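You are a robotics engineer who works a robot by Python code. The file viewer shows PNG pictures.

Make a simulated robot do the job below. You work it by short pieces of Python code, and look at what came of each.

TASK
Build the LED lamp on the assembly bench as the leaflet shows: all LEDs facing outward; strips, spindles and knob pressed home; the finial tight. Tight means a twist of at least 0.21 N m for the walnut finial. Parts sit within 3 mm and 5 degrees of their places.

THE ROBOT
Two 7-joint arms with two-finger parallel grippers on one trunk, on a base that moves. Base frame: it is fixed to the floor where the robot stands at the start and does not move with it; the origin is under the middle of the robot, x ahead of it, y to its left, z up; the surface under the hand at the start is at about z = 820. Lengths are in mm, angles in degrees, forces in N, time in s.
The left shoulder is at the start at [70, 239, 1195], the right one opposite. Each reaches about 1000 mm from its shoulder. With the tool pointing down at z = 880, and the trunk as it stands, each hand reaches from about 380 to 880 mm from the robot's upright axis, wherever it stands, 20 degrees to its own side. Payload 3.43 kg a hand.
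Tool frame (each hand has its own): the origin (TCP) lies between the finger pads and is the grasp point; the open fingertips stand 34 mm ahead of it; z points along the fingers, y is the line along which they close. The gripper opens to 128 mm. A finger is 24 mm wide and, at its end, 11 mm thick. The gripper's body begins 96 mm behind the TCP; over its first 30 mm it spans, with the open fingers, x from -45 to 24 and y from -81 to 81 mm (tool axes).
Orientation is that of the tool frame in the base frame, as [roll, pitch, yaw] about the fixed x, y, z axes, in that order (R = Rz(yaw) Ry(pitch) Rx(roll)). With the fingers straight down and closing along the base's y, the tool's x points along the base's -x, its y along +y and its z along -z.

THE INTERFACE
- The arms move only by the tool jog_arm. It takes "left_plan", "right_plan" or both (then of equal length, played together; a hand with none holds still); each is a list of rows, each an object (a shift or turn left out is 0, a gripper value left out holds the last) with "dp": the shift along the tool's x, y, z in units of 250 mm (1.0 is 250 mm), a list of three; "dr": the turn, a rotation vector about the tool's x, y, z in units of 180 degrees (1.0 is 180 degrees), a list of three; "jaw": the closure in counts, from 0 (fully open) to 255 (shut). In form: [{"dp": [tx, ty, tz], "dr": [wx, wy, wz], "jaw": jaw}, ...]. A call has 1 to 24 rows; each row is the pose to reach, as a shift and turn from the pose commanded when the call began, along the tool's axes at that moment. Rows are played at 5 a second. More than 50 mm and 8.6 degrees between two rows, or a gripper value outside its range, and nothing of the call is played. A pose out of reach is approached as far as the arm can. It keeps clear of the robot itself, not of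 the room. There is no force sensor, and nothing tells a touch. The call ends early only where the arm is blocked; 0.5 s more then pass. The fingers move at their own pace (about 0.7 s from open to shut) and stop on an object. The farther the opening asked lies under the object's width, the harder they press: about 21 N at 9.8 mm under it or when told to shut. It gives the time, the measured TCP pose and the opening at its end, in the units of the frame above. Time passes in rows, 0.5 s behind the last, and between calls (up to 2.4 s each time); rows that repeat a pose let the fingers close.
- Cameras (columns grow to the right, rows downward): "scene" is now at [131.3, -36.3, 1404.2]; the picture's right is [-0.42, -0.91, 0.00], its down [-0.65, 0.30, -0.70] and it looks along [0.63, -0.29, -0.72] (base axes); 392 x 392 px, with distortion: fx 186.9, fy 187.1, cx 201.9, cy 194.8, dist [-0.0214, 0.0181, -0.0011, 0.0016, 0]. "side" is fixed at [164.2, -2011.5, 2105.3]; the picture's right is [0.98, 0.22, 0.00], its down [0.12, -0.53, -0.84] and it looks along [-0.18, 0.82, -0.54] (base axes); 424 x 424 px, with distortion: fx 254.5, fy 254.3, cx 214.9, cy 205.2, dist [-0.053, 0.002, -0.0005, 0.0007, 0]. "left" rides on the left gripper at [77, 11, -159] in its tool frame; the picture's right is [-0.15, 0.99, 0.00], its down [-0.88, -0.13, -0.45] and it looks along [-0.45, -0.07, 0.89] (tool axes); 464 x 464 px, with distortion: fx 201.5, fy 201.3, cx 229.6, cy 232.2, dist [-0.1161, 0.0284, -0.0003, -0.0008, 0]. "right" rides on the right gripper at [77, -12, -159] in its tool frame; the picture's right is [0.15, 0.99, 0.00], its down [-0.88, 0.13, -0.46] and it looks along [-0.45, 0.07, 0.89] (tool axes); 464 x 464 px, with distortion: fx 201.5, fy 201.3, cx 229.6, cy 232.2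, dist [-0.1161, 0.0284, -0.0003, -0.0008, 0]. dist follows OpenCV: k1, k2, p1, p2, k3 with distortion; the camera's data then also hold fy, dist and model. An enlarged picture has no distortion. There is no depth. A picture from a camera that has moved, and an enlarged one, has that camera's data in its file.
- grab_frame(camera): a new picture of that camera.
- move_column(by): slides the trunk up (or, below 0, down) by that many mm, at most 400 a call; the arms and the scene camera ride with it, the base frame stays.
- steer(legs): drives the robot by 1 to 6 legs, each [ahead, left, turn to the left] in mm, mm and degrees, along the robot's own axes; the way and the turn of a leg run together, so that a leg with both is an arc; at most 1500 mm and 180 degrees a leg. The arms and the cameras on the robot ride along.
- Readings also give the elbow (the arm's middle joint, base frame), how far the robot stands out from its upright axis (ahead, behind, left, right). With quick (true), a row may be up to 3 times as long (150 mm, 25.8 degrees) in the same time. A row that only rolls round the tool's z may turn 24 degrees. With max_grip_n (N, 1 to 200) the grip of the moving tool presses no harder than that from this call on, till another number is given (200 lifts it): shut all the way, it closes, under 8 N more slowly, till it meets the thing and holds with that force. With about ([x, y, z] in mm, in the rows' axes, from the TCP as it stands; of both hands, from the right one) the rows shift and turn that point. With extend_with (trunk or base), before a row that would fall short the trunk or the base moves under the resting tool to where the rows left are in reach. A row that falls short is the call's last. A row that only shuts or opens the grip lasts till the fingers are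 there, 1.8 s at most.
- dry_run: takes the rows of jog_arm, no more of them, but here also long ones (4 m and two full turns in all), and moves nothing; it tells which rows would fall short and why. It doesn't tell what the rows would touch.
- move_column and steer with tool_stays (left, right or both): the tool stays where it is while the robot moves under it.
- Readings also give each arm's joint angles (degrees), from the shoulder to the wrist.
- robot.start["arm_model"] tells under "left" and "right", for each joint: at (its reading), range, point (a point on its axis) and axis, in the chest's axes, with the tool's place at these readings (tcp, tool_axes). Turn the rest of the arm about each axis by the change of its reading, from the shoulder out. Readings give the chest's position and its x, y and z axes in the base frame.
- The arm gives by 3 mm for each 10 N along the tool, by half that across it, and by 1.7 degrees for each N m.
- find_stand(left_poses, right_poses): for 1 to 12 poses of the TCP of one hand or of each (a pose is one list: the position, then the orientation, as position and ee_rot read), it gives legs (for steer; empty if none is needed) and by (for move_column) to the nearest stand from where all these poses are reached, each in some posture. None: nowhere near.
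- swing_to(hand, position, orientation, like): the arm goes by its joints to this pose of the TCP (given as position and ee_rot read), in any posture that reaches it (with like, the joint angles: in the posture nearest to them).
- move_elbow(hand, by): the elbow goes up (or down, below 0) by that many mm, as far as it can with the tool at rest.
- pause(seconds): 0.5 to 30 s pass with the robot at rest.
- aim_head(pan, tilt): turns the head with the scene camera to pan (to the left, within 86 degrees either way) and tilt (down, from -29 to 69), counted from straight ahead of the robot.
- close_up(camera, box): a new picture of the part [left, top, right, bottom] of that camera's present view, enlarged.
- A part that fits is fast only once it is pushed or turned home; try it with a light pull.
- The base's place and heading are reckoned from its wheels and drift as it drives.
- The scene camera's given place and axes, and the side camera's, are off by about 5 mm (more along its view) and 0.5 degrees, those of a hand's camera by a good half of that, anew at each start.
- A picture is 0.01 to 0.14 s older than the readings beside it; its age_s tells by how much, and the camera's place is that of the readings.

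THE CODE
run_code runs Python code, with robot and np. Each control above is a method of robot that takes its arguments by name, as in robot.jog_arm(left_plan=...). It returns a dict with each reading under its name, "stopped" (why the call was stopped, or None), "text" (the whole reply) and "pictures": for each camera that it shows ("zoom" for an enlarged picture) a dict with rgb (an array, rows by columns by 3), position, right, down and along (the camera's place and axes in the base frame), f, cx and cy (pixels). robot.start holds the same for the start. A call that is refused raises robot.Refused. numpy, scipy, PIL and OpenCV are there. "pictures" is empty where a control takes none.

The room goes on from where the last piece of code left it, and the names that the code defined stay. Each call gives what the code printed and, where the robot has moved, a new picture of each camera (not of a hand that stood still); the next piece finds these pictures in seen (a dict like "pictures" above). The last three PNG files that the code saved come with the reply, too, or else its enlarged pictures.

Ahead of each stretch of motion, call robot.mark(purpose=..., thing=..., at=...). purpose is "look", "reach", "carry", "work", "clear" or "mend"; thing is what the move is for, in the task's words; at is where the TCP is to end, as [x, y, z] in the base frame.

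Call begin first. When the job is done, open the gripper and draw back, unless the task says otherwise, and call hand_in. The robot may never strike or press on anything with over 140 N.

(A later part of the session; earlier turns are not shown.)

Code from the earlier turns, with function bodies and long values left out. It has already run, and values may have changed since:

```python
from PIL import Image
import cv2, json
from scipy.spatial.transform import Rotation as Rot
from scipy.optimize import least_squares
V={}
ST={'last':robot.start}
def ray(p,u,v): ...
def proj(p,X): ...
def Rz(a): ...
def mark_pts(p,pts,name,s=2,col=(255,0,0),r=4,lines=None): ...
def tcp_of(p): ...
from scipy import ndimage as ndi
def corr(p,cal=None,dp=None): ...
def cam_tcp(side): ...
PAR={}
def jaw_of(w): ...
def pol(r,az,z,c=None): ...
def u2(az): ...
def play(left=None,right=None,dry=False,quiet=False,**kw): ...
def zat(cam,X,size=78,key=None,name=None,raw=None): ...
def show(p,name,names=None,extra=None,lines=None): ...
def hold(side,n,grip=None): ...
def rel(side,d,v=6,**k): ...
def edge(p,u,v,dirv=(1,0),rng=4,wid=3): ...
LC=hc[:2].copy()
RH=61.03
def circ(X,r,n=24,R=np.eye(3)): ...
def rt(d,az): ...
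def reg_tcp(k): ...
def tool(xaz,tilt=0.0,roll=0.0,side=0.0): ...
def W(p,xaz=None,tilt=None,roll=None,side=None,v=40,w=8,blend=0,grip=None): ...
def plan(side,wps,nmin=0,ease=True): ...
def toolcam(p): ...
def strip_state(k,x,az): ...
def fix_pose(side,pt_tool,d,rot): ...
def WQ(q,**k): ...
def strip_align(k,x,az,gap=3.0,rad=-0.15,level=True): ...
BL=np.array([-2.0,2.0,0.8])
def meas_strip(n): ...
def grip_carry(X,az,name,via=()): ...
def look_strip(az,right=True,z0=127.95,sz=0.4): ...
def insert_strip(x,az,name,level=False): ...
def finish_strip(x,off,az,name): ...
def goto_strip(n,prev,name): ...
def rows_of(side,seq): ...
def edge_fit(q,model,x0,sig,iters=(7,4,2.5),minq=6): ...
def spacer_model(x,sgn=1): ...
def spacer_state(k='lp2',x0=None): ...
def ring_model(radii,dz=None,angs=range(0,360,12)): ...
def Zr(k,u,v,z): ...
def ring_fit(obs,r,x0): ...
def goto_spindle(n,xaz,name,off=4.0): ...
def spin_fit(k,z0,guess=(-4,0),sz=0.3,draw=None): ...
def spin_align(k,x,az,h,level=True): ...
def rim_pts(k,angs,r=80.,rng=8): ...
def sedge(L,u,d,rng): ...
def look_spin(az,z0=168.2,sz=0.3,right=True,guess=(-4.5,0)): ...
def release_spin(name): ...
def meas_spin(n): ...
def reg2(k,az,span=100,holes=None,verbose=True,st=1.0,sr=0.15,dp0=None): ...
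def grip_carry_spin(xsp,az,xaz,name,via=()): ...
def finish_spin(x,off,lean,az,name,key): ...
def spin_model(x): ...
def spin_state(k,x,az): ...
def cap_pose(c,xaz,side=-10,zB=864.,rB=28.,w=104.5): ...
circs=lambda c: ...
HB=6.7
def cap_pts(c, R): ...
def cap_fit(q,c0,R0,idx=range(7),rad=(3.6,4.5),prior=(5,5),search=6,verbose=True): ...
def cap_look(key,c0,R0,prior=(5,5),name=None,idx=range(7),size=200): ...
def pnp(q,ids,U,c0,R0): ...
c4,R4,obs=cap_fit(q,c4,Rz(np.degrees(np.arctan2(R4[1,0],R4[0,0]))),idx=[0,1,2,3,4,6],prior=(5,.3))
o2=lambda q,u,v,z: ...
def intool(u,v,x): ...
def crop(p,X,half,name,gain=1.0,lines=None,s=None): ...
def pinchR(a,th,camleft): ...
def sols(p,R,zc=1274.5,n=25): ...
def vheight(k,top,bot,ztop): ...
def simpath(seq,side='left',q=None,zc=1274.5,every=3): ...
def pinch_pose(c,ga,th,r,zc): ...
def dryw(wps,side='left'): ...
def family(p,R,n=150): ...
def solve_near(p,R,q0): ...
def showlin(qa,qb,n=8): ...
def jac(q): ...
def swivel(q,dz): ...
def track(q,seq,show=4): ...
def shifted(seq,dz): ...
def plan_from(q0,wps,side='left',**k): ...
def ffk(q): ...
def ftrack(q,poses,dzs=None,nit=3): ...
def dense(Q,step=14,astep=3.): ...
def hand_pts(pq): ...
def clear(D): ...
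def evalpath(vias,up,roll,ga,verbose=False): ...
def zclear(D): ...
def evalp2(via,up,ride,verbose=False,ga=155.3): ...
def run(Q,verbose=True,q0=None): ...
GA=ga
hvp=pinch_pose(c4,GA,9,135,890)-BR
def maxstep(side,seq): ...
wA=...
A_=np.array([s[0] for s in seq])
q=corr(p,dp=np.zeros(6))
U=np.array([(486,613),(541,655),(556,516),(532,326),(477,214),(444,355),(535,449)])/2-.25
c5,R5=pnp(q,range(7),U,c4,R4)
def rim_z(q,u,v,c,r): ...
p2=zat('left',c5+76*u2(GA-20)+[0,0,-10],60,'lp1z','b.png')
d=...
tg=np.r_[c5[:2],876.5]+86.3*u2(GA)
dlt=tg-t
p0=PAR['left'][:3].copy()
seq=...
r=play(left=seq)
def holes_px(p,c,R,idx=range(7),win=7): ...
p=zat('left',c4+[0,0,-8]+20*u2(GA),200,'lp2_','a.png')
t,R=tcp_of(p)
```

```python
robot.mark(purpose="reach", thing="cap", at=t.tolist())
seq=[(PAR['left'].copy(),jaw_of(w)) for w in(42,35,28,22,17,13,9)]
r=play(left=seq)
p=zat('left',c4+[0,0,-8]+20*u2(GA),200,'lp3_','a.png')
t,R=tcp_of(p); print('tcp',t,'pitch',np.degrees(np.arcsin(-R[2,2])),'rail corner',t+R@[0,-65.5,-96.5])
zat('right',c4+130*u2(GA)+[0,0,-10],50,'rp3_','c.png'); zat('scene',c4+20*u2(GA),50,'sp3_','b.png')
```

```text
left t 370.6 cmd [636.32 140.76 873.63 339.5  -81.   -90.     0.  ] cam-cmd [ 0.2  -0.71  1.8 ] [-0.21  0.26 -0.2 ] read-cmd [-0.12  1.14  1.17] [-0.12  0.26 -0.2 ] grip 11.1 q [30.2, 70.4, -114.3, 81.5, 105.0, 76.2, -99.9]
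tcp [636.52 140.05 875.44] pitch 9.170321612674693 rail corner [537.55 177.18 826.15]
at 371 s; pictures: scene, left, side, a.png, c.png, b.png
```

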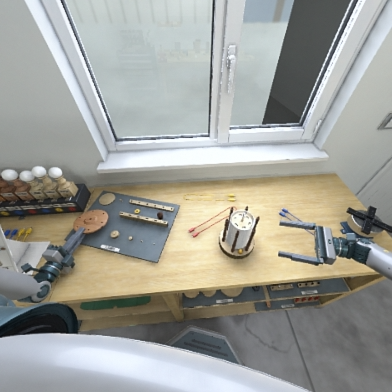

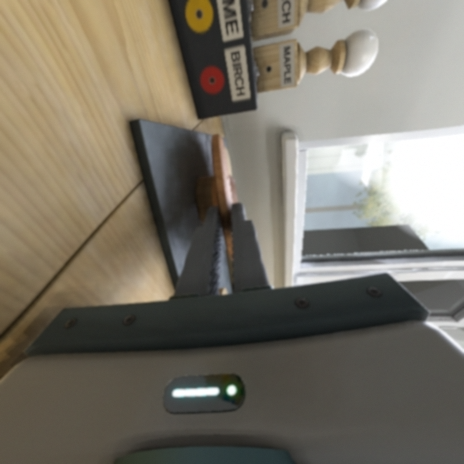

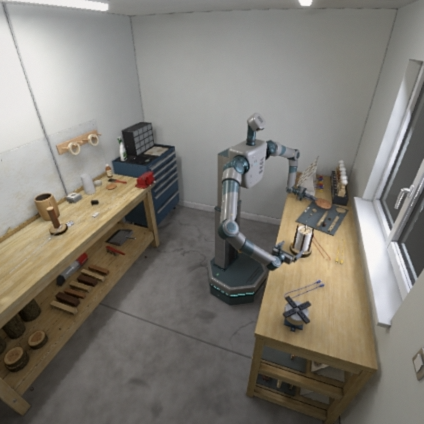

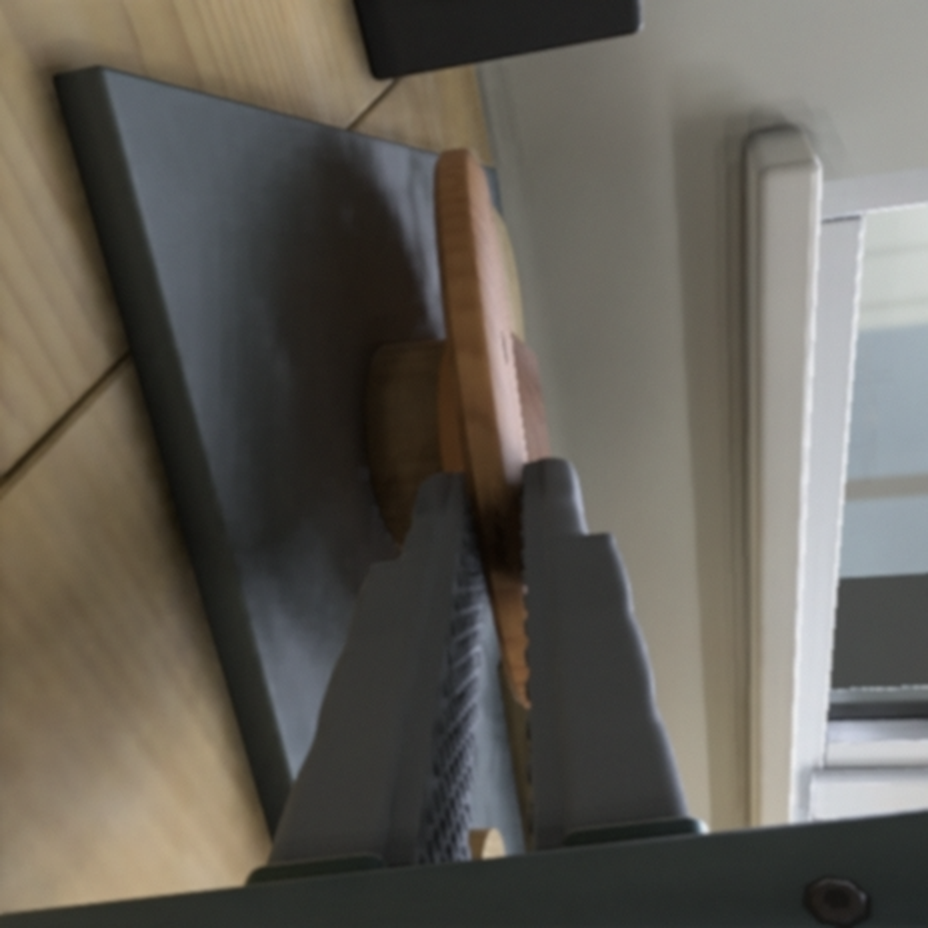

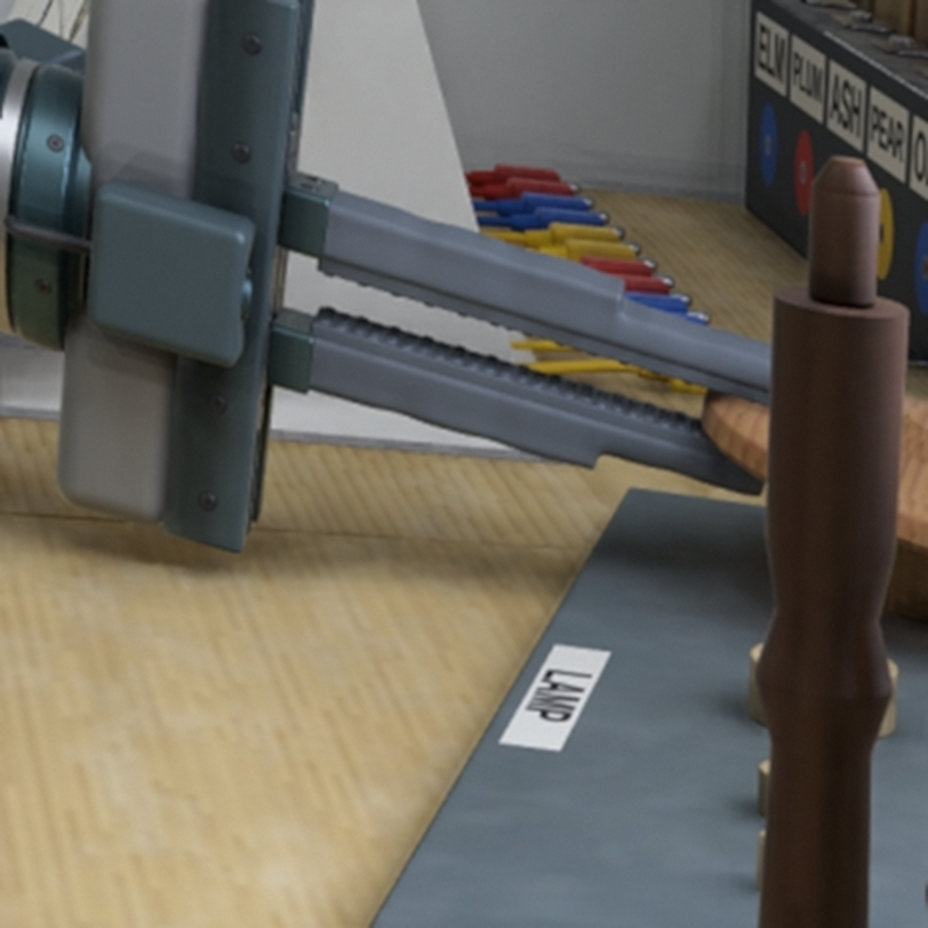

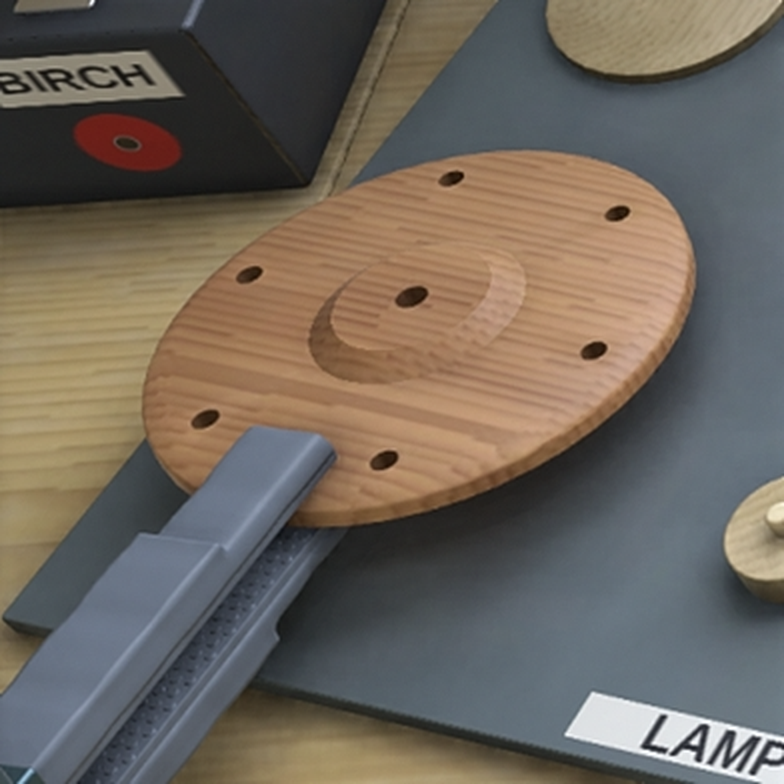

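```python
qs=corr(V['sp1_']); c6,R6,obs=cap_fit(qs,c4,R4,prior=(8,.1),search=8); print(c6,np.degrees(R6[:2,2]))
qs=corr(V['sp3_']); U=np.array([(384,460),(594,350),(618,213),(452,178),(249,275),(205,419),(412,296)])/2-.25
c7,R7=pnp(qs,range(7),U,c6,R6); c7,R7,obs=cap_fit(qs,c7,R7,prior=(3,3)); print(c7-c6,'tilt',np.degrees(rt(R7[:,2],GA)[:2]))
p=zat('left',c5+[0,0,-8]+10*u2(GA+20),70,'lp3z'); im=p['rgb'].astype(float); Image.fromarray(np.clip(255*(im/255)**0.6,0,255).astype(np.uint8)).resize((928,928),Image.LANCZOS).rotate(90).save('a.png')
```

```text
[0, 1, 2, 3, 4, 5, 6] res px [-0.14 -0.02  0.23 -0.02 -0.07 -0.03 -0.09 -0.   -0.02 -0.02  0.1   0.05  0.05  0.04] x [ 1.52  1.46  0.43  0.02  0.03 -0.1 ] sd [0.86 0.58 1.05 0.09 0.09 0.08]
[718.53 109.29 862.91] [0.01 0.05]
res [-0.02 -0.02  0.09 -0.07  0.02 -0.1  -0.1   0.1   0.13 -0.17 -0.06 -0.01 -0.07  0.26] x [ 1.19 -1.3   5.48  3.1   9.03 -0.18]
[0, 1, 2, 3, 4, 5, 6] res px [-0.03 -0.    0.01 -0.05  0.    0.   -0.03 -0.03  0.01 -0.02 -0.05  0.01  0.09  0.09] x [ 1.45  1.09 -1.77  0.11 -0.14 -0.02] sd [0.45 0.3  0.55 0.08 0.07 0.04]
[ 2.64 -0.2   3.71] tilt [-9.4  -0.14]
at 371 s; pictures: a.png
```

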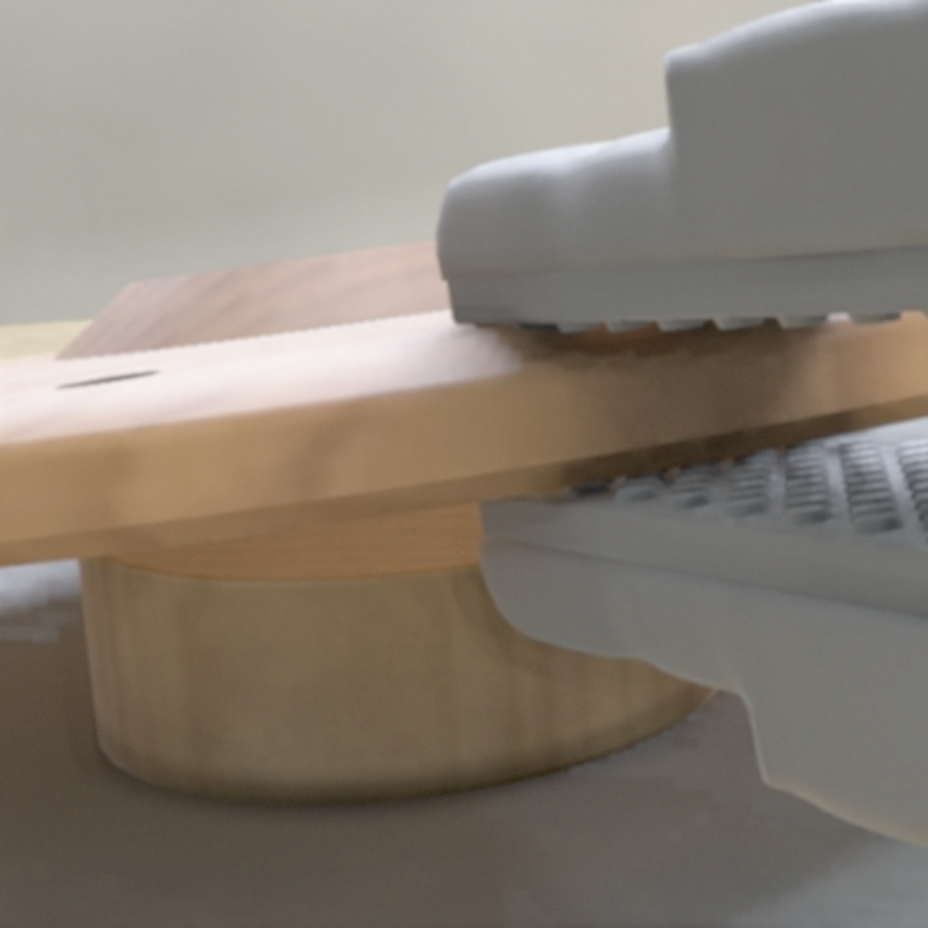

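```python
r=play(left=hold('left',1,0)); assert 8<r['left_grip_width']<12
robot.mark(purpose="carry", thing="cap", at=pol(88,58.5,1016).tolist())
p0=PAR['left'][:3].copy()
seq=plan('left',[W(p0+0.6*u2(GA)+[0,0,8],None,-84,v=4,w=1.5,blend=.5),W(p0+1.1*u2(GA)+[0,0,45],None,-90,v=14,w=3)])
r=play(left=seq)
t,R=cam_tcp('left'); cpred=t+R@[0,5.5,88]
zat('left',cpred,200,'lp4_','a.png'); zat('scene',cpred,50,'sp4_','b.png')
```

```text
left t 371.4 cmd [636.32 140.76 873.63 339.5  -81.   -90.     0.  ] cam-cmd [-1.27 -0.43  1.2 ] [-0.26  0.07 -0.19] read-cmd [ 0.08 -0.16 -0.33] [-0.13 -0.06 -0.2 ] grip 11.1 q [30.1, 70.2, -114.3, 81.2, 104.9, 76.4, -99.8]
left t 373.4 cmd [635.29 141.14 918.63 339.5  -90.   -90.     0.  ] cam-cmd [-0.69 -1.41  1.34] [ 0.06 -0.1  -0.04] read-cmd [-1.99 -0.84 -1.13] [ 0.25 -0.2  -0.  ] grip 11.1 q [28.5, 71.7, -111.7, 83.2, 102.4, 84.6, -101.0]
at 373 s; pictures: scene, left, side, a.png, b.png
```

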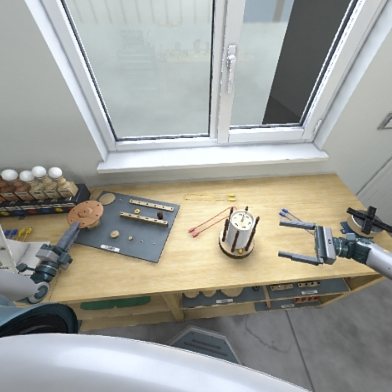

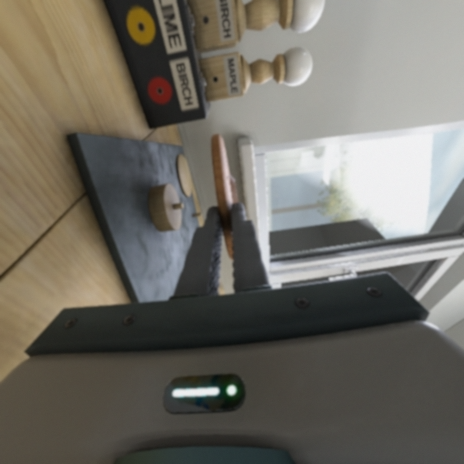

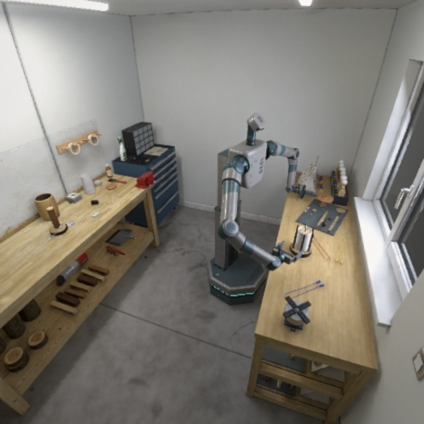

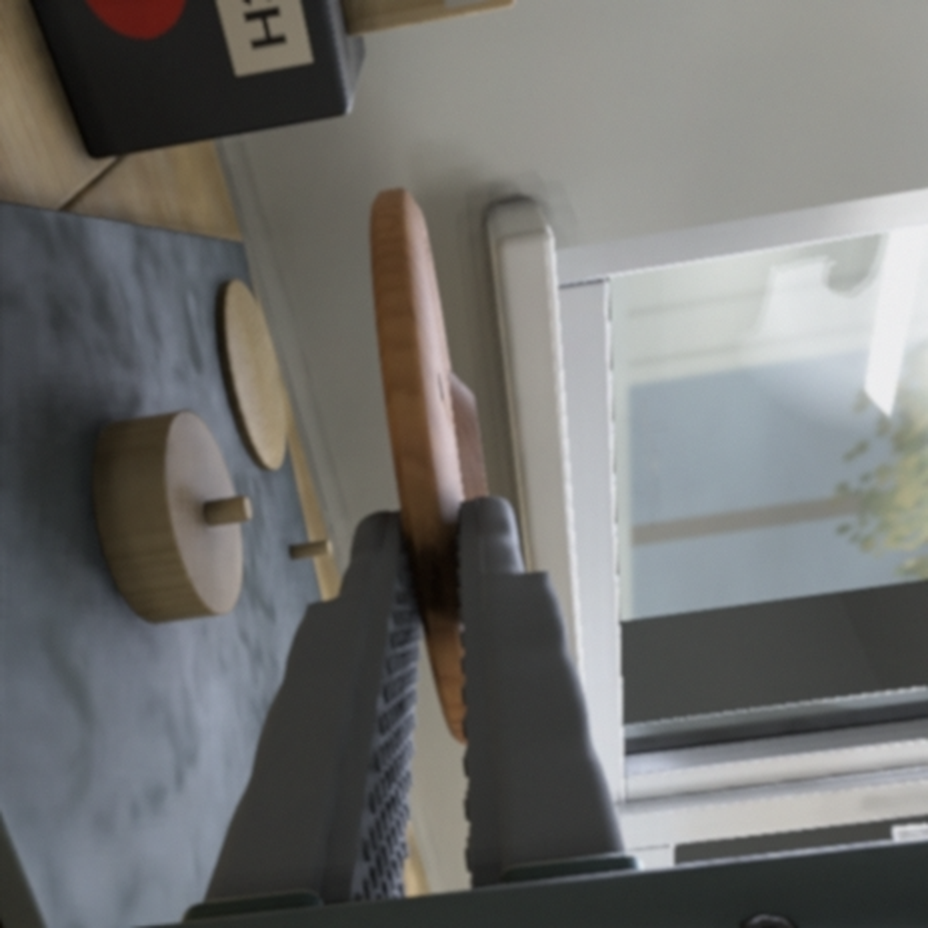

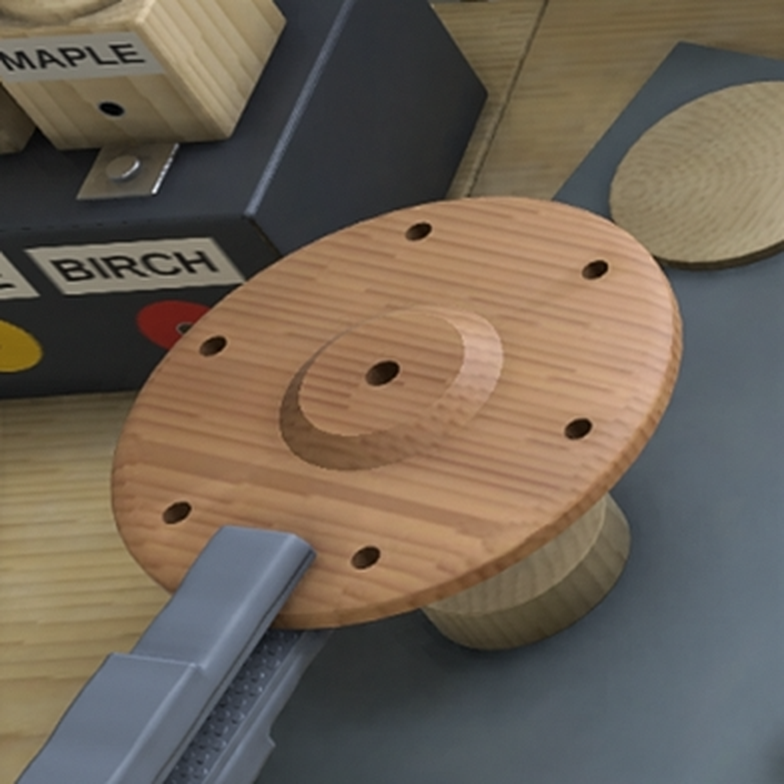

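```python
qs=corr(V['sp4_']); U=np.array([(366,557),(579,428),(595,270),(419,231),(213,346),(177,513),(382,373)])/2-.25
c8,R8=pnp(qs,range(7),U,cpred,R6); c8,R8,obs=cap_fit(qs,c8,R8,prior=(3,3)); print(c8,cpred,'tilt',np.degrees(rt(R8[:,2],GA)[:2]),'az',np.degrees(np.arctan2(R8[1,0],R8[0,0]))%360)
t,R=tcp_of(V['lp4_']); print('tool az',np.degrees(np.arctan2(R[1,2],R[0,2]))%360,'pitch',np.degrees(np.arcsin(-R[2,2])),'roll',np.degrees(np.arcsin(R[2,0])),'centre in tool (scene)',R.T@(c8-t))
# before the grip, by the hand camera
p=V['lp2_']; U=np.array([(486,615),(533,636),(545,496),(522,315),(476,212),(445,360),(530,440)])/2-.25
c9,R9=pnp(corr(p,dp=np.zeros(6)),range(7),U,c5,R5); t2,R2_=tcp_of(p); print('pre-grip centre in tool',R2_.T@(c9-t2),np.degrees(np.arctan2(R9[1,0],R9[0,0]))%360,np.degrees(np.arctan2(R2_[1,2],R2_[0,2]))%360)
p=zat('left',t+R@[40,0,88],110,'lp4z'); q=toolcam(p)
def capmodel(x):  # in the tool frame: x = [cx, cy(top), cz, pitch, roll]
    Rc=Rot.from_rotvec(np.radians([x[3],0,x[4]])).as_matrix()@np.array([[0,-1,0],[0,0,1],[-1,0,0.]])@Rz(23.8); return np.array(x[:3]),Rc
c_,Rc_=capmodel([0,5.6,87.5,0,0]); print(np.linalg.det(Rc_),R@Rc_[:,0],R8[:,0])
L=[circ(c_+Rc_@[0,0,dz],r_,96,Rc_) for r_,dz in[(77,-3),(77,-9.5),(22,6.7),(30,0)]]
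mark_pts(p,proj(q,cap_pts(c_,Rc_)),'a.png',lines=[proj(q,l) for l in L])
```

```text
res [ 0.01  0.12 -0.32  0.12  0.19 -0.32 -0.19  0.2  -0.07  0.06 -0.04 -0.16  0.43 -0.04] x [ 2.02 -1.12  1.28  0.2   0.11 -0.  ]
[0, 1, 2, 3, 4, 5, 6] res px [-0.01 -0.01 -0.05 -0.01  0.02  0.    0.03 -0.06 -0.07  0.05  0.01 -0.02  0.07  0.06] x [ 0.66  0.52 -0.67  0.06 -0.1  -0.07] sd [0.43 0.29 0.49 0.08 0.08 0.04]
[719.68 108.25 926.2 ] [717.   108.85 925.59] tilt [-0.08  0.19] az 183.12188806955544
tool az 339.46012123117526 pitch -0.07429324381534144 roll 0.09588570481199592 centre in tool (scene) [ 0.38  6.1  90.72]
res [-0.18  0.21  0.16  0.17 -0.16 -0.79  0.29  0.25 -0.3   0.21  0.25 -0.41 -0.05  0.33] x [ 0.97 -1.31 -0.73  0.07  0.11 -0.14]
pre-grip centre in tool [ 0.01  0.42 87.55] 183.19549007687928 339.2627058309746
1.0000000000000002 [-1.   -0.06 -0.  ] [-1.   -0.05  0.  ]
at 373 s; pictures: a.png
```

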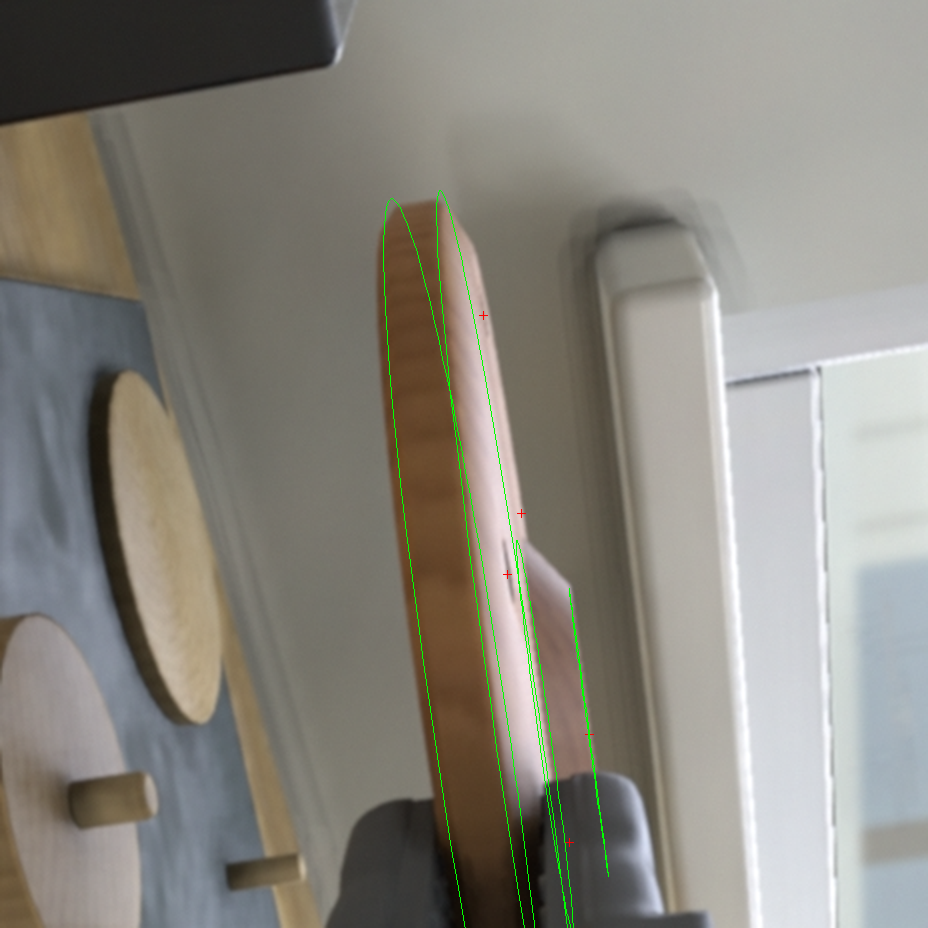

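```python
laz=58.5; CT=np.array([0,5.6,87.7])
tgt=pol(CT[2],laz,1065.5)-BL
wB=[W([632,90,990],330,v=36,w=7,blend=1.5),W([615,-80,1075],298,v=42,w=7,blend=2),W([570,-310,1092],255,v=42,w=7,blend=2),W(tgt+[0,0,18],laz+180,v=32,w=6,blend=1.2),W(tgt,v=9)]
seq=plan('left',wB); A_=np.array([s[0] for s in seq]); print(len(seq),clear(A_),maxstep('left',seq))
d=play(left=seq,dry=True); assert 'every row is in reach' in d['text']
r=play(left=seq)
zat('left',pol(0,0,1040),200,'lq1','a.png'); zat('right',pol(0,0,1040),110,'rq1','b.png'); zat('scene',pol(0,0,1000),56,'sq1','c.png')
```

```text
23 33.984193815412254 (np.float64(40.41298790224103), np.float64(6.776988446208478))
23 rows; every row is in reach
left t 379.1 cmd [ 525.11 -467.04 1064.7   238.5   -90.    -90.      0.  ] cam-cmd [-1.29 -0.52  1.04] [0.26 0.14 0.12] read-cmd [-0.81 -0.46  1.1 ] [0.19 0.12 0.1 ] grip 11.1 q [71.9, 35.0, -115.5, 81.5, 21.2, 53.6, -48.2]
at 379 s; pictures: scene, left, side, a.png, b.png, c.png
```

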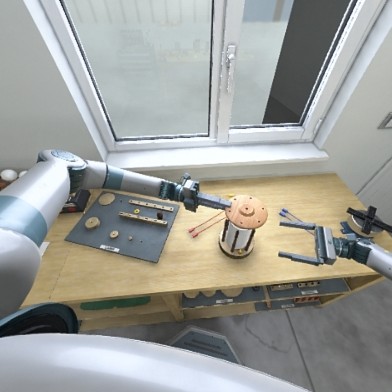

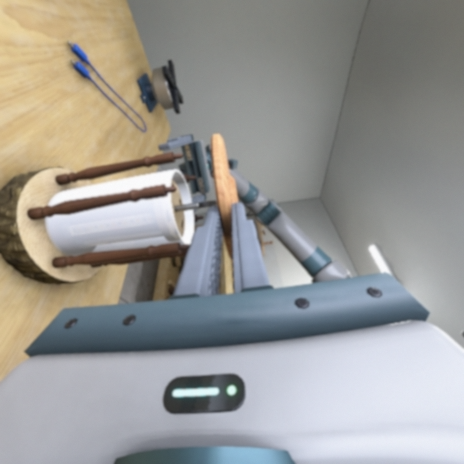

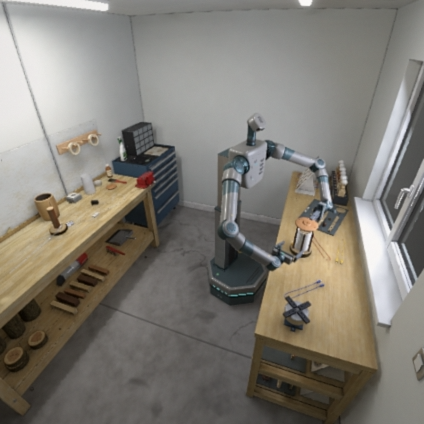

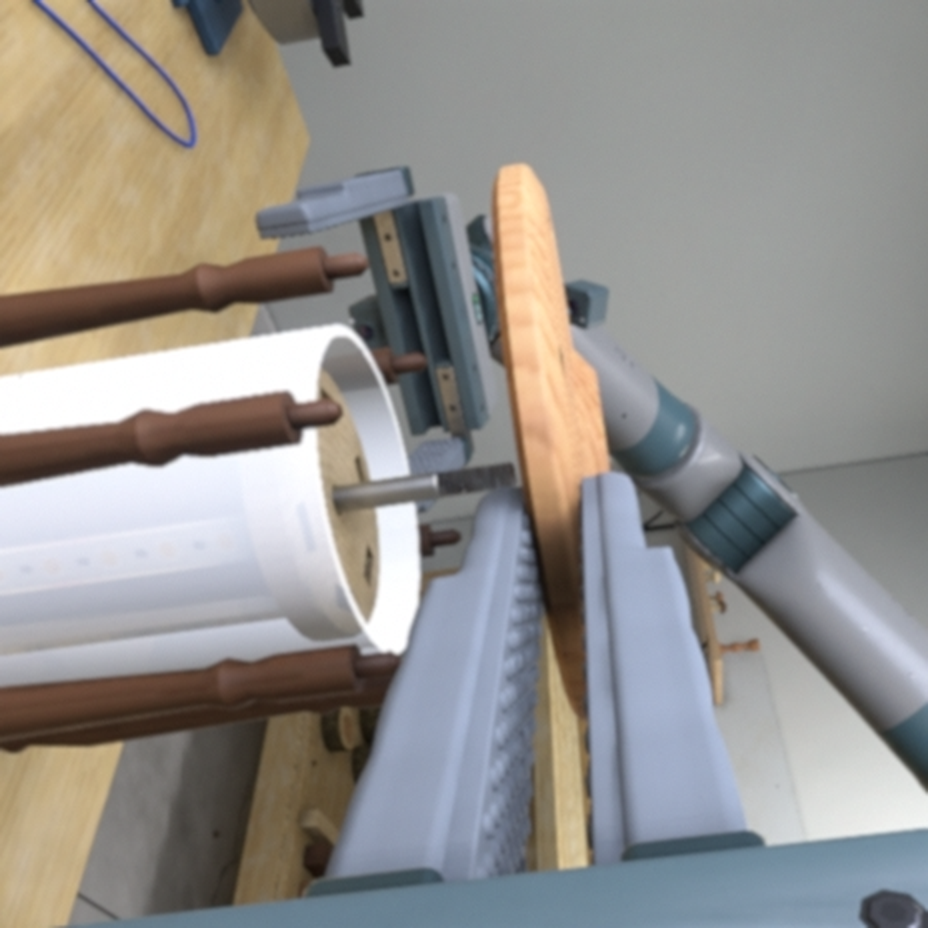

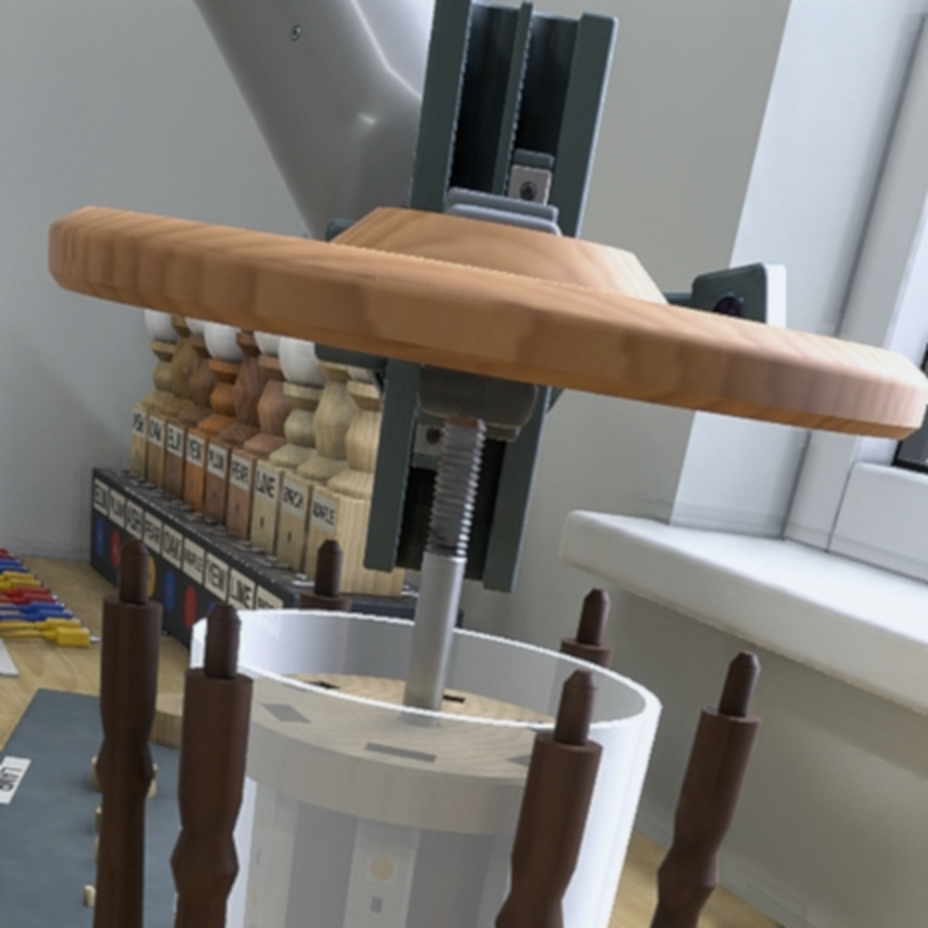

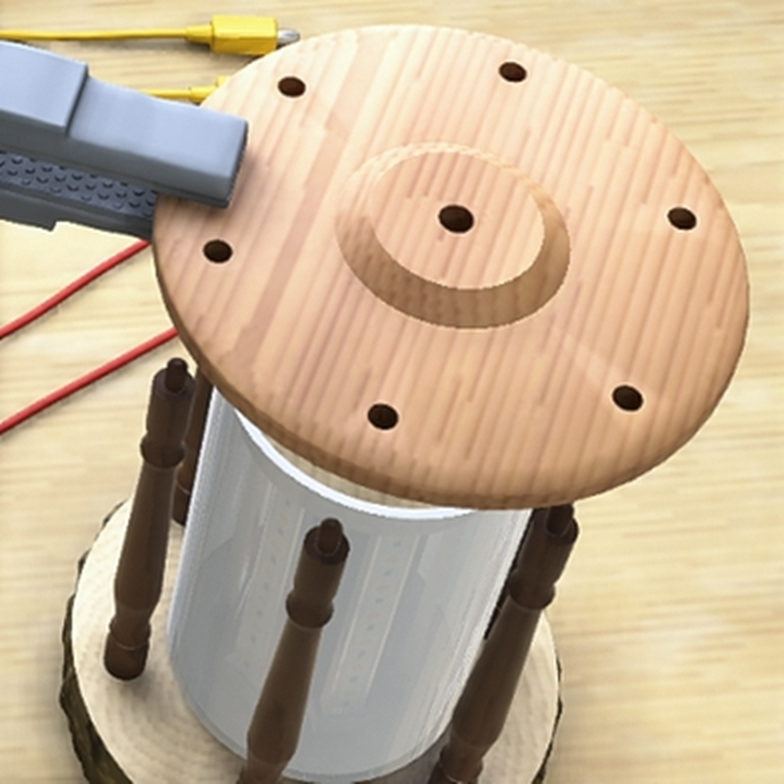

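```python
zat('right',pol(0,0,1040)+3*u2(328),122,'rq2','a.png')
zat('scene',pol(62,112,1020),30,'sq2','b.png')
zat('left',pol(25,350,1030),110,'lq2','c.png')
```

```text
at 379 s; pictures: a.png, b.png, c.png
```

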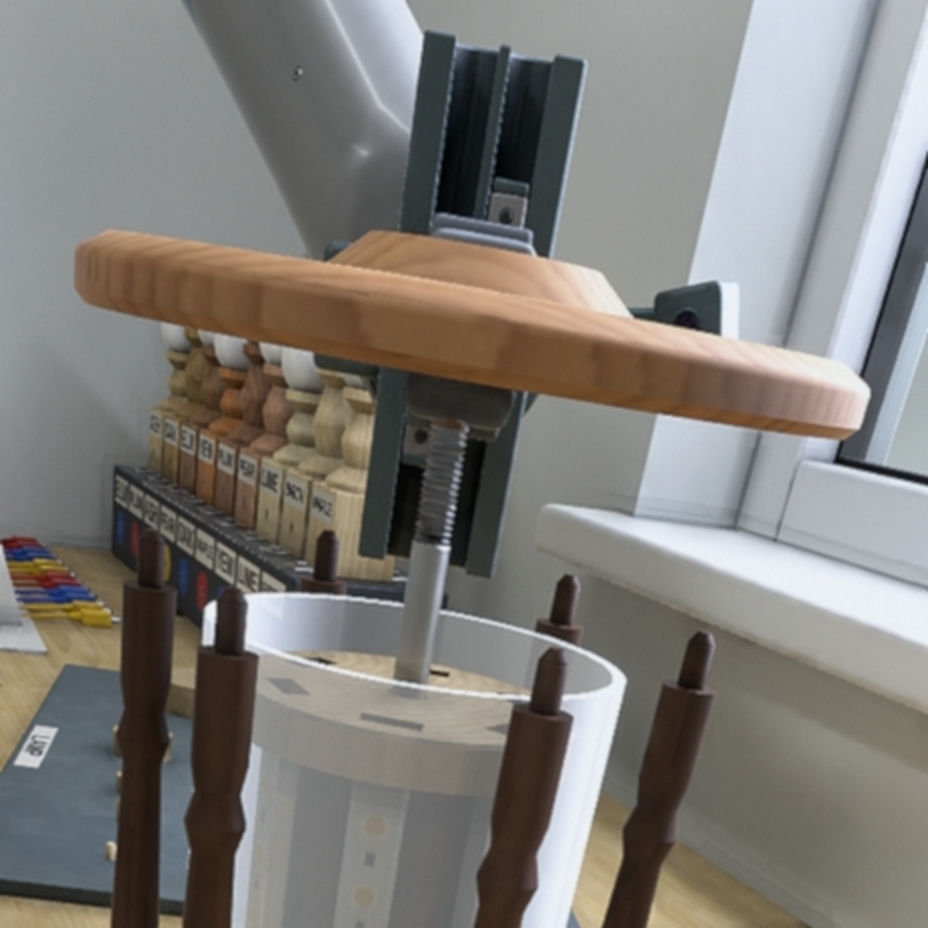

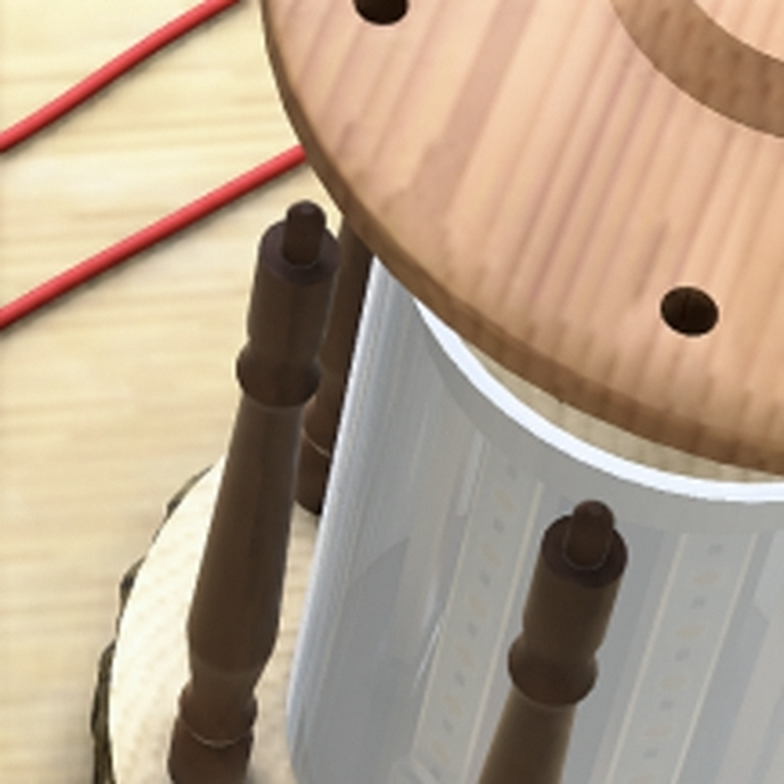

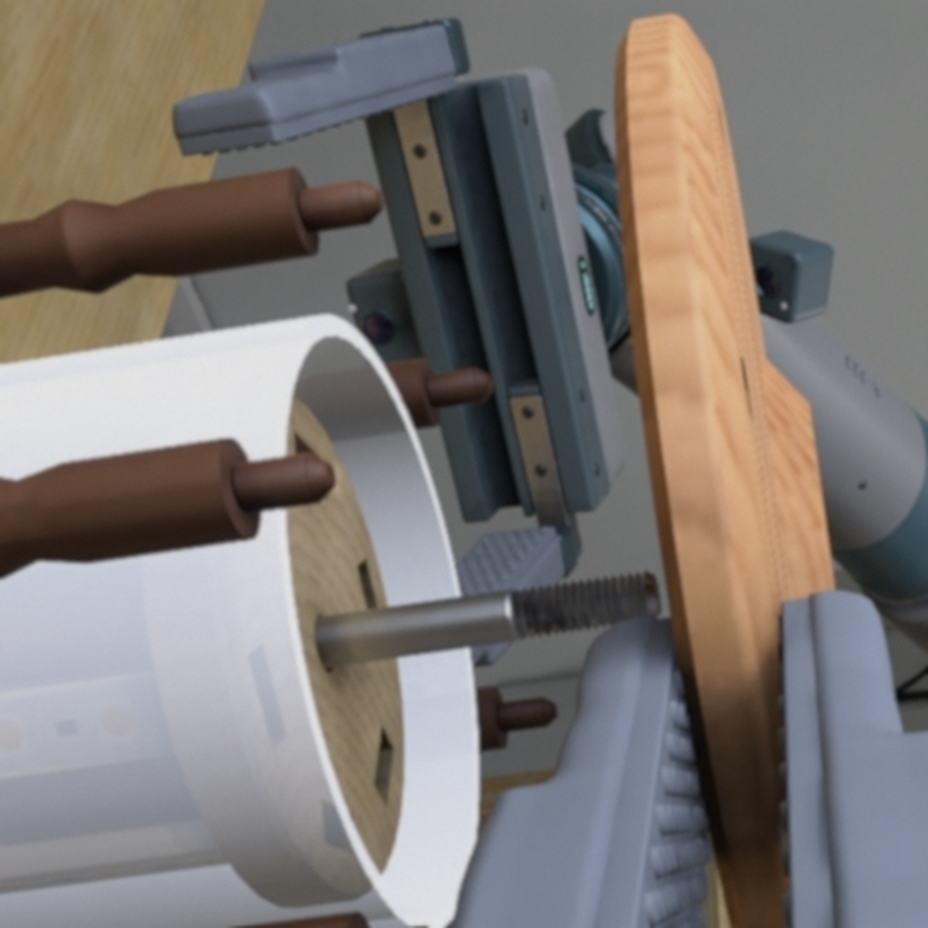

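```python
h2=lambda *uv: np.array(uv,float)/2-.25
def tang(q,u,c,r):  # signed miss (mm) of the ray from the vertical cylinder of radius r round c
    o,d=ray(q,*u); n=np.array([-d[1],d[0]]); n/=np.linalg.norm(n); return abs((c[:2]-o[:2])@n)-r
def tangz(q,u,c):
    o,d=ray(q,*u); s=(c[:2]-o[:2])@d[:2]/(d[:2]@d[:2]); return o[2]+s*d[2]
TA_={22:22.26,82:82.26,142:142.26,202:202.26,262:262.26,322:322.26}
def joint(OB,c0,R0,verbose=True,handprior=None):
    cams=['right','left','scene']
    def unpack(x):
        c=c0+x[:3]; Rc=Rot.from_rotvec(np.radians(x[3:6])).as_matrix()@R0; D={k:x[6+6*i:12+6*i] for i,k in enumerate(cams)}
        return c,Rc,D,x[24],x[25],x[26:38].reshape(6,2),x[38:40]
    def f(x):
        c,Rc,D,dzt,dr,dt,drod=unpack(x); out=[]; rodc=np.r_[LC+drod,1051.5]
        for k,kind,a,u,sg in OB:
            q=corr(V[k],dp=D[V[k]['cam']])
            if kind in('tip','sh'):
                X=pol(RH,TA_[a],(1022 if kind=='tip' else 1010.5)+dzt); X[:2]+=dt[list(TA_).index(a)]; out+=list((proj(q,X)[0]-u)/sg)
            elif kind=='hole': out+=list((proj(q,cap_pts(c,Rc)[a])[0]-u)/sg)
            elif kind=='rim': out.append(tang(q,u,c,76+dr)/sg)
            elif kind=='rod': out.append(tang(q,u,rodc,a)/sg)
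            elif kind=='bosscorner':
                o,d=ray(q,*u); n=np.array([-d[1],d[0],0]); n/=np.linalg.norm(n); n*=np.sign((o-c)@n); X=c+Rc@(22*(Rc.T@n)+[0,0,HB]); out.append((tangz(q,u,X)-X[2])/sg)
        out+=list(np.concatenate([D[k]/np.r_[[s1]*3,[s2]*3] for k,s1,s2 in zip(cams,(1.5,1.5,3),(.15,.2,.2))]))+[dzt/1,dr/1]+list(dt.ravel()/0.25)+list(drod/0.2)
        if handprior:
            k,CT_,Rt_=handprior; p=V[k]; p['dp']=D['left']; t,R=reg_tcp(k); del p['dp']
            out+=list((R.T@(c-t)-CT_)/[.7,.4,.8])+list(Rot.from_matrix(R.T@Rc@Rt_.T).as_rotvec(degrees=True)/0.25)
        return np.array(out)
    s=least_squares(f,np.zeros(40),loss='soft_l1'); c,Rc,D,dzt,dr,dt,drod=unpack(s.x); sd=np.sqrt(np.diag(np.linalg.inv(s.jac.T@s.jac)))
    if verbose:
        print('res',np.round(s.fun[:-(18+2+14+(6 if handprior else 0))],1)); print('cams',{k:np.round(v,2).tolist() for k,v in D.items()},'dzt',round(dzt,2),'dr',round(dr,2),'rod',drod); print('tips',np.round(dt,2).tolist())
        print('cap offset',c[:2]-LC,'sd',sd[:2],'top z',c[2],'tilt',np.degrees(Rc[:2,2]),'az',np.degrees(np.arctan2(Rc[1,0],Rc[0,0]))%360,'sd',sd[5])
    return c,Rc,D
t,R=tcp_of(V['lq2']); Rt_=capmodel([0,5.6,87.5,0,0])[1]; cL=t+R@CT; RL=R@Rt_; print(cL,np.degrees(np.arctan2(RL[1,0],RL[0,0]))%360)
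qs=corr(V['sq1']); U=np.array([(217,251),(383,416),(627,398),(682,218),(513,72),(292,86),(456,218)])/2-.25
cs,Rs=pnp(qs,range(7),U,cL,RL); cs,Rs,obs=cap_fit(qs,cs,Rs,prior=(3,3))
OB=[('sq1','hole',i,u,0.15) for i,u in obs]
OB+=[('sq2','tip',82,h2(306,208),.8),('sq2','tip',142,h2(593,509),.8),('sq2','sh',82,h2(299,252),.8),('sq2','sh',142,h2(584,551),.8)]
OB+=[('rq2','tip',a,h2(*u),.6) for a,u in{142:(152,532),202:(232,589),82:(329,532),22:(569,576),262:(555,649),322:(704,633)}.items()]
qr=corr(V['rq2']); e=lambda q,u,d=(1,0): np.array(edge(q,*h2(*u),dirv=d,rng=3,wid=1))
OB+=[('rq2','rim',0,e(qr,(75,265)),.15),('rq2','rim',0,e(qr,(869,402)),.15),('rq2','rod',4,e(qr,(409,560)),.2),('rq2','rod',4,e(qr,(447,565)),.2),('rq2','bosscorner',0,h2(371,231),.25),('rq2','bosscorner',0,h2(600,272),.25)]
ql=corr(V['lq2'])
OB+=[('lq2','tip',a,h2(*u),.8) for a,u in{322:(381,201),22:(333,477),262:(492,381),202:(556,711)}.items()]
OB+=[('lq2','rim',0,e(ql,(655,14),(0,1)),.15),('lq2','rod',4,e(ql,(490,594),(0,1)),.2),('lq2','rod',4,e(ql,(495,644),(0,1)),.2),('lq2','bosscorner',0,h2(810,403),.25),('lq2','hole',5,h2(745,385),1.)]
cJ,RJ,DJ=joint(OB,cL,RL,handprior=('lq2',CT,Rt_))
```

```text
[ 478.17 -542.46 1071.12] 82.4225331528815
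res [ 0.26 -0.15 -0.26  0.02  0.11 -0.11  0.07  0.09 -0.1  -0.18 -0.13  0.1   0.05  0.22] x [-2.04 -1.69 -0.12  0.04 -0.24 -0.17]
[0, 1, 2, 3, 4, 5, 6] res px [-0.01 -0.01  0.02 -0.03 -0.   -0.    0.02 -0.03  0.    0.   -0.01 -0.02 -0.01  0.11] x [ 0.06  0.05 -0.11  0.03  0.01  0.07] sd [0.25 0.17 0.37 0.08 0.08 0.04]
res [-0.1 -0.1  0.  -0.4 -0.1 -0.2  0.2 -0.2  0.1  0.1  0.  -0.1 -0.1  0.7  0.3  0.1  0.8 -0.1 -0.3  0.4 -1.1  0.5 -0.1 -0.6 -0.1 -0.2  0.3  0.   0.2 -0.1  0.7
 -0.1 -0.  -0.1 -0.  -0.1 -0.2  0.4  1.   0.7 -0.2 -0.2 -0.2 -0.6 -0.7  2.2  0.2  0.1  0.1 -5.6 -0.6  0.2  1.1  0.8]
cams {'right': [1.17, 0.38, -0.73, -0.02, 0.06, -0.02], 'left': [-0.86, -1.28, 0.4, 0.06, -0.12, -0.1], 'scene': [1.45, -0.17, 0.89, -0.04, 0.11, -0.01]} dzt 0.02 dr -0.1 rod [0.03 0.01]
tips [[-0.22, 0.16], [0.06, 0.01], [0.1, -0.09], [0.03, -0.03], [-0.01, -0.06], [-0.07, 0.03]]
cap offset [-0.73 -4.9 ] sd [0.21 0.24] top z 1071.2359646083876 tilt [ 0.04 -0.28] az 82.29874030950165 sd 0.14007484142673596
at 379 s; pictures: none, as the robot has not moved
```

```python
play(left=rel('left',[0.7,4.7,-6],v=3))
def match(k0,k1,u0,u1,hw=7,s=9):
    A=V[k0]['rgb'].astype(np.float32); B=V[k1]['rgb'].astype(np.float32)
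    T=cv2.getRectSubPix(A,(2*hw+1,2*hw+1),tuple(map(float,u0))); S=cv2.getRectSubPix(B,(2*(hw+s)+1,2*(hw+s)+1),tuple(map(float,u1)))
    m=cv2.matchTemplate(S,T,cv2.TM_CCOEFF_NORMED); j,i=np.unravel_index(np.argmax(m),m.shape)
    if not(0<i<2*s and 0<j<2*s) or m[j,i]<0.75: return None
    dx=0.5*(m[j,i-1]-m[j,i+1])/(m[j,i-1]-2*m[j,i]+m[j,i+1]); dy=0.5*(m[j-1,i]-m[j+1,i])/(m[j-1,i]-2*m[j,i]+m[j+1,i])
    return u1+[i-s+dx,j-s+dy]
OB0=[o for o in OB]; cJ0,DJ0=cJ.copy(),dict(DJ)
def remeasure(tag,cp,Rp,rod=True):
    K={'rq2':zat('right',pol(0,0,1040)+3*u2(328),122,'rq'+tag,'a.png'),'sq2':zat('scene',pol(62,112,1020),30,'sqb'+tag),'lq2':zat('left',pol(25,350,1030),110,'lq'+tag,'b.png'),'sq1':zat('scene',cp-[0,0,30],56,'sq'+tag,'c.png')}
    N={'rq2':'rq'+tag,'sq2':'sqb'+tag,'lq2':'lq'+tag,'sq1':'sq'+tag}; O=[]
    qs=corr(V[N['sq1']],dp=DJ0['scene']); c,R_,obs=cap_fit(qs,cp,Rp,prior=(3,1),search=12,verbose=False); O+=[(N['sq1'],'hole',i,u,.15) for i,u in obs]
    for k,kind,a,u,sg in OB0:
        if kind=='hole': continue
        cam=V[k]['cam']; q0=corr(V[k],dp=DJ0[cam]); q1=corr(V[N[k]],dp=DJ0[cam])
        ref=pol(RH,TA_[a],1015) if kind in('tip','sh') else pol(0,0,1030) if kind=='rod' else cJ0
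        o,d=ray(q0,*u); X=o+d*((ref-o)@d); X1=X+(cp-cJ0 if kind in('rim','bosscorner') else 0); up=proj(q1,X1)[0]
        if kind in('tip','sh','bosscorner'): un=match(k,N[k],u,up)
        elif kind=='rod' and (not rod or cam=='left'): un=None
        else: un=np.array(edge(q1,*up,dirv=(1,0) if cam=='right' else (0,1),rng=6,wid=1))
        if un is not None: O.append((N[k],kind,a,un,sg))
    print([(o[0][0],o[1][0],o[2]) for o in O if o[1]!='hole'])
    return joint(O,cp,Rp,handprior=(N['lq2'],CT+[0,0,0],Rt_))
cJ,RJ,DJ=remeasure('3',cJ0+[0.7,4.7,-6],RJ)
```

```text
left t 380.2 cmd [ 525.81 -462.34 1058.7   238.5   -90.    -90.      0.  ] cam-cmd [-0.77 -1.1   3.01] [ 0.24  0.   -0.  ] read-cmd [-0.11  0.74 -0.2 ] [0.14 0.03 0.2 ] grip 11.1 q [71.4, 35.2, -115.5, 80.9, 20.9, 54.4, -48.4]
[('s', 't', 142), ('s', 's', 142), ('r', 't', 142), ('r', 't', 202), ('r', 't', 82), ('r', 't', 22), ('r', 't', 262), ('r', 't', 322), ('r', 'r', 0), ('r', 'r', 0), ('r', 'r', 4), ('r', 'r', 4), ('r', 'b', 0), ('r', 'b', 0), ('l', 't', 22), ('l', 't', 202), ('l', 'r', 0), ('l', 'b', 0)]
res [-0.2 -0.3  0.1 -0.2 -0.1 -0.1  0.  -0.2  0.1 -0.1  0.1  0.1 -0.1  0.7  0.8  0.1 -0.8  0.8  0.1 -0.4  0.2  0.1  0.   0.1  0.3  0.1  0.2 -0.1  0.1  0.1 -0.2
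  0.3  0.9  0.7 -0.   0.5 -0.6 -0.2  1.3  0.8 -0.   0.4]
cams {'right': [0.95, 0.28, -0.4, -0.03, 0.02, -0.03], 'left': [-0.48, -0.43, -0.94, 0.02, 0.11, -0.1], 'scene': [0.7, -0.11, 1.14, -0.03, 0.05, 0.0]} dzt 0.45 dr -0.02 rod [-0.02  0.01]
tips [[-0.18, 0.08], [-0.01, 0.01], [0.18, -0.04], [0.07, -0.09], [-0.04, 0.02], [-0.01, 0.02]]
cap offset [0.6  0.27] sd [0.27 0.35] top z 1066.595489452028 tilt [ 0.01 -0.27] az 82.29307889713793 sd 0.16427911773446044
at 380 s; pictures: scene, left, side, a.png, b.png, c.png
```

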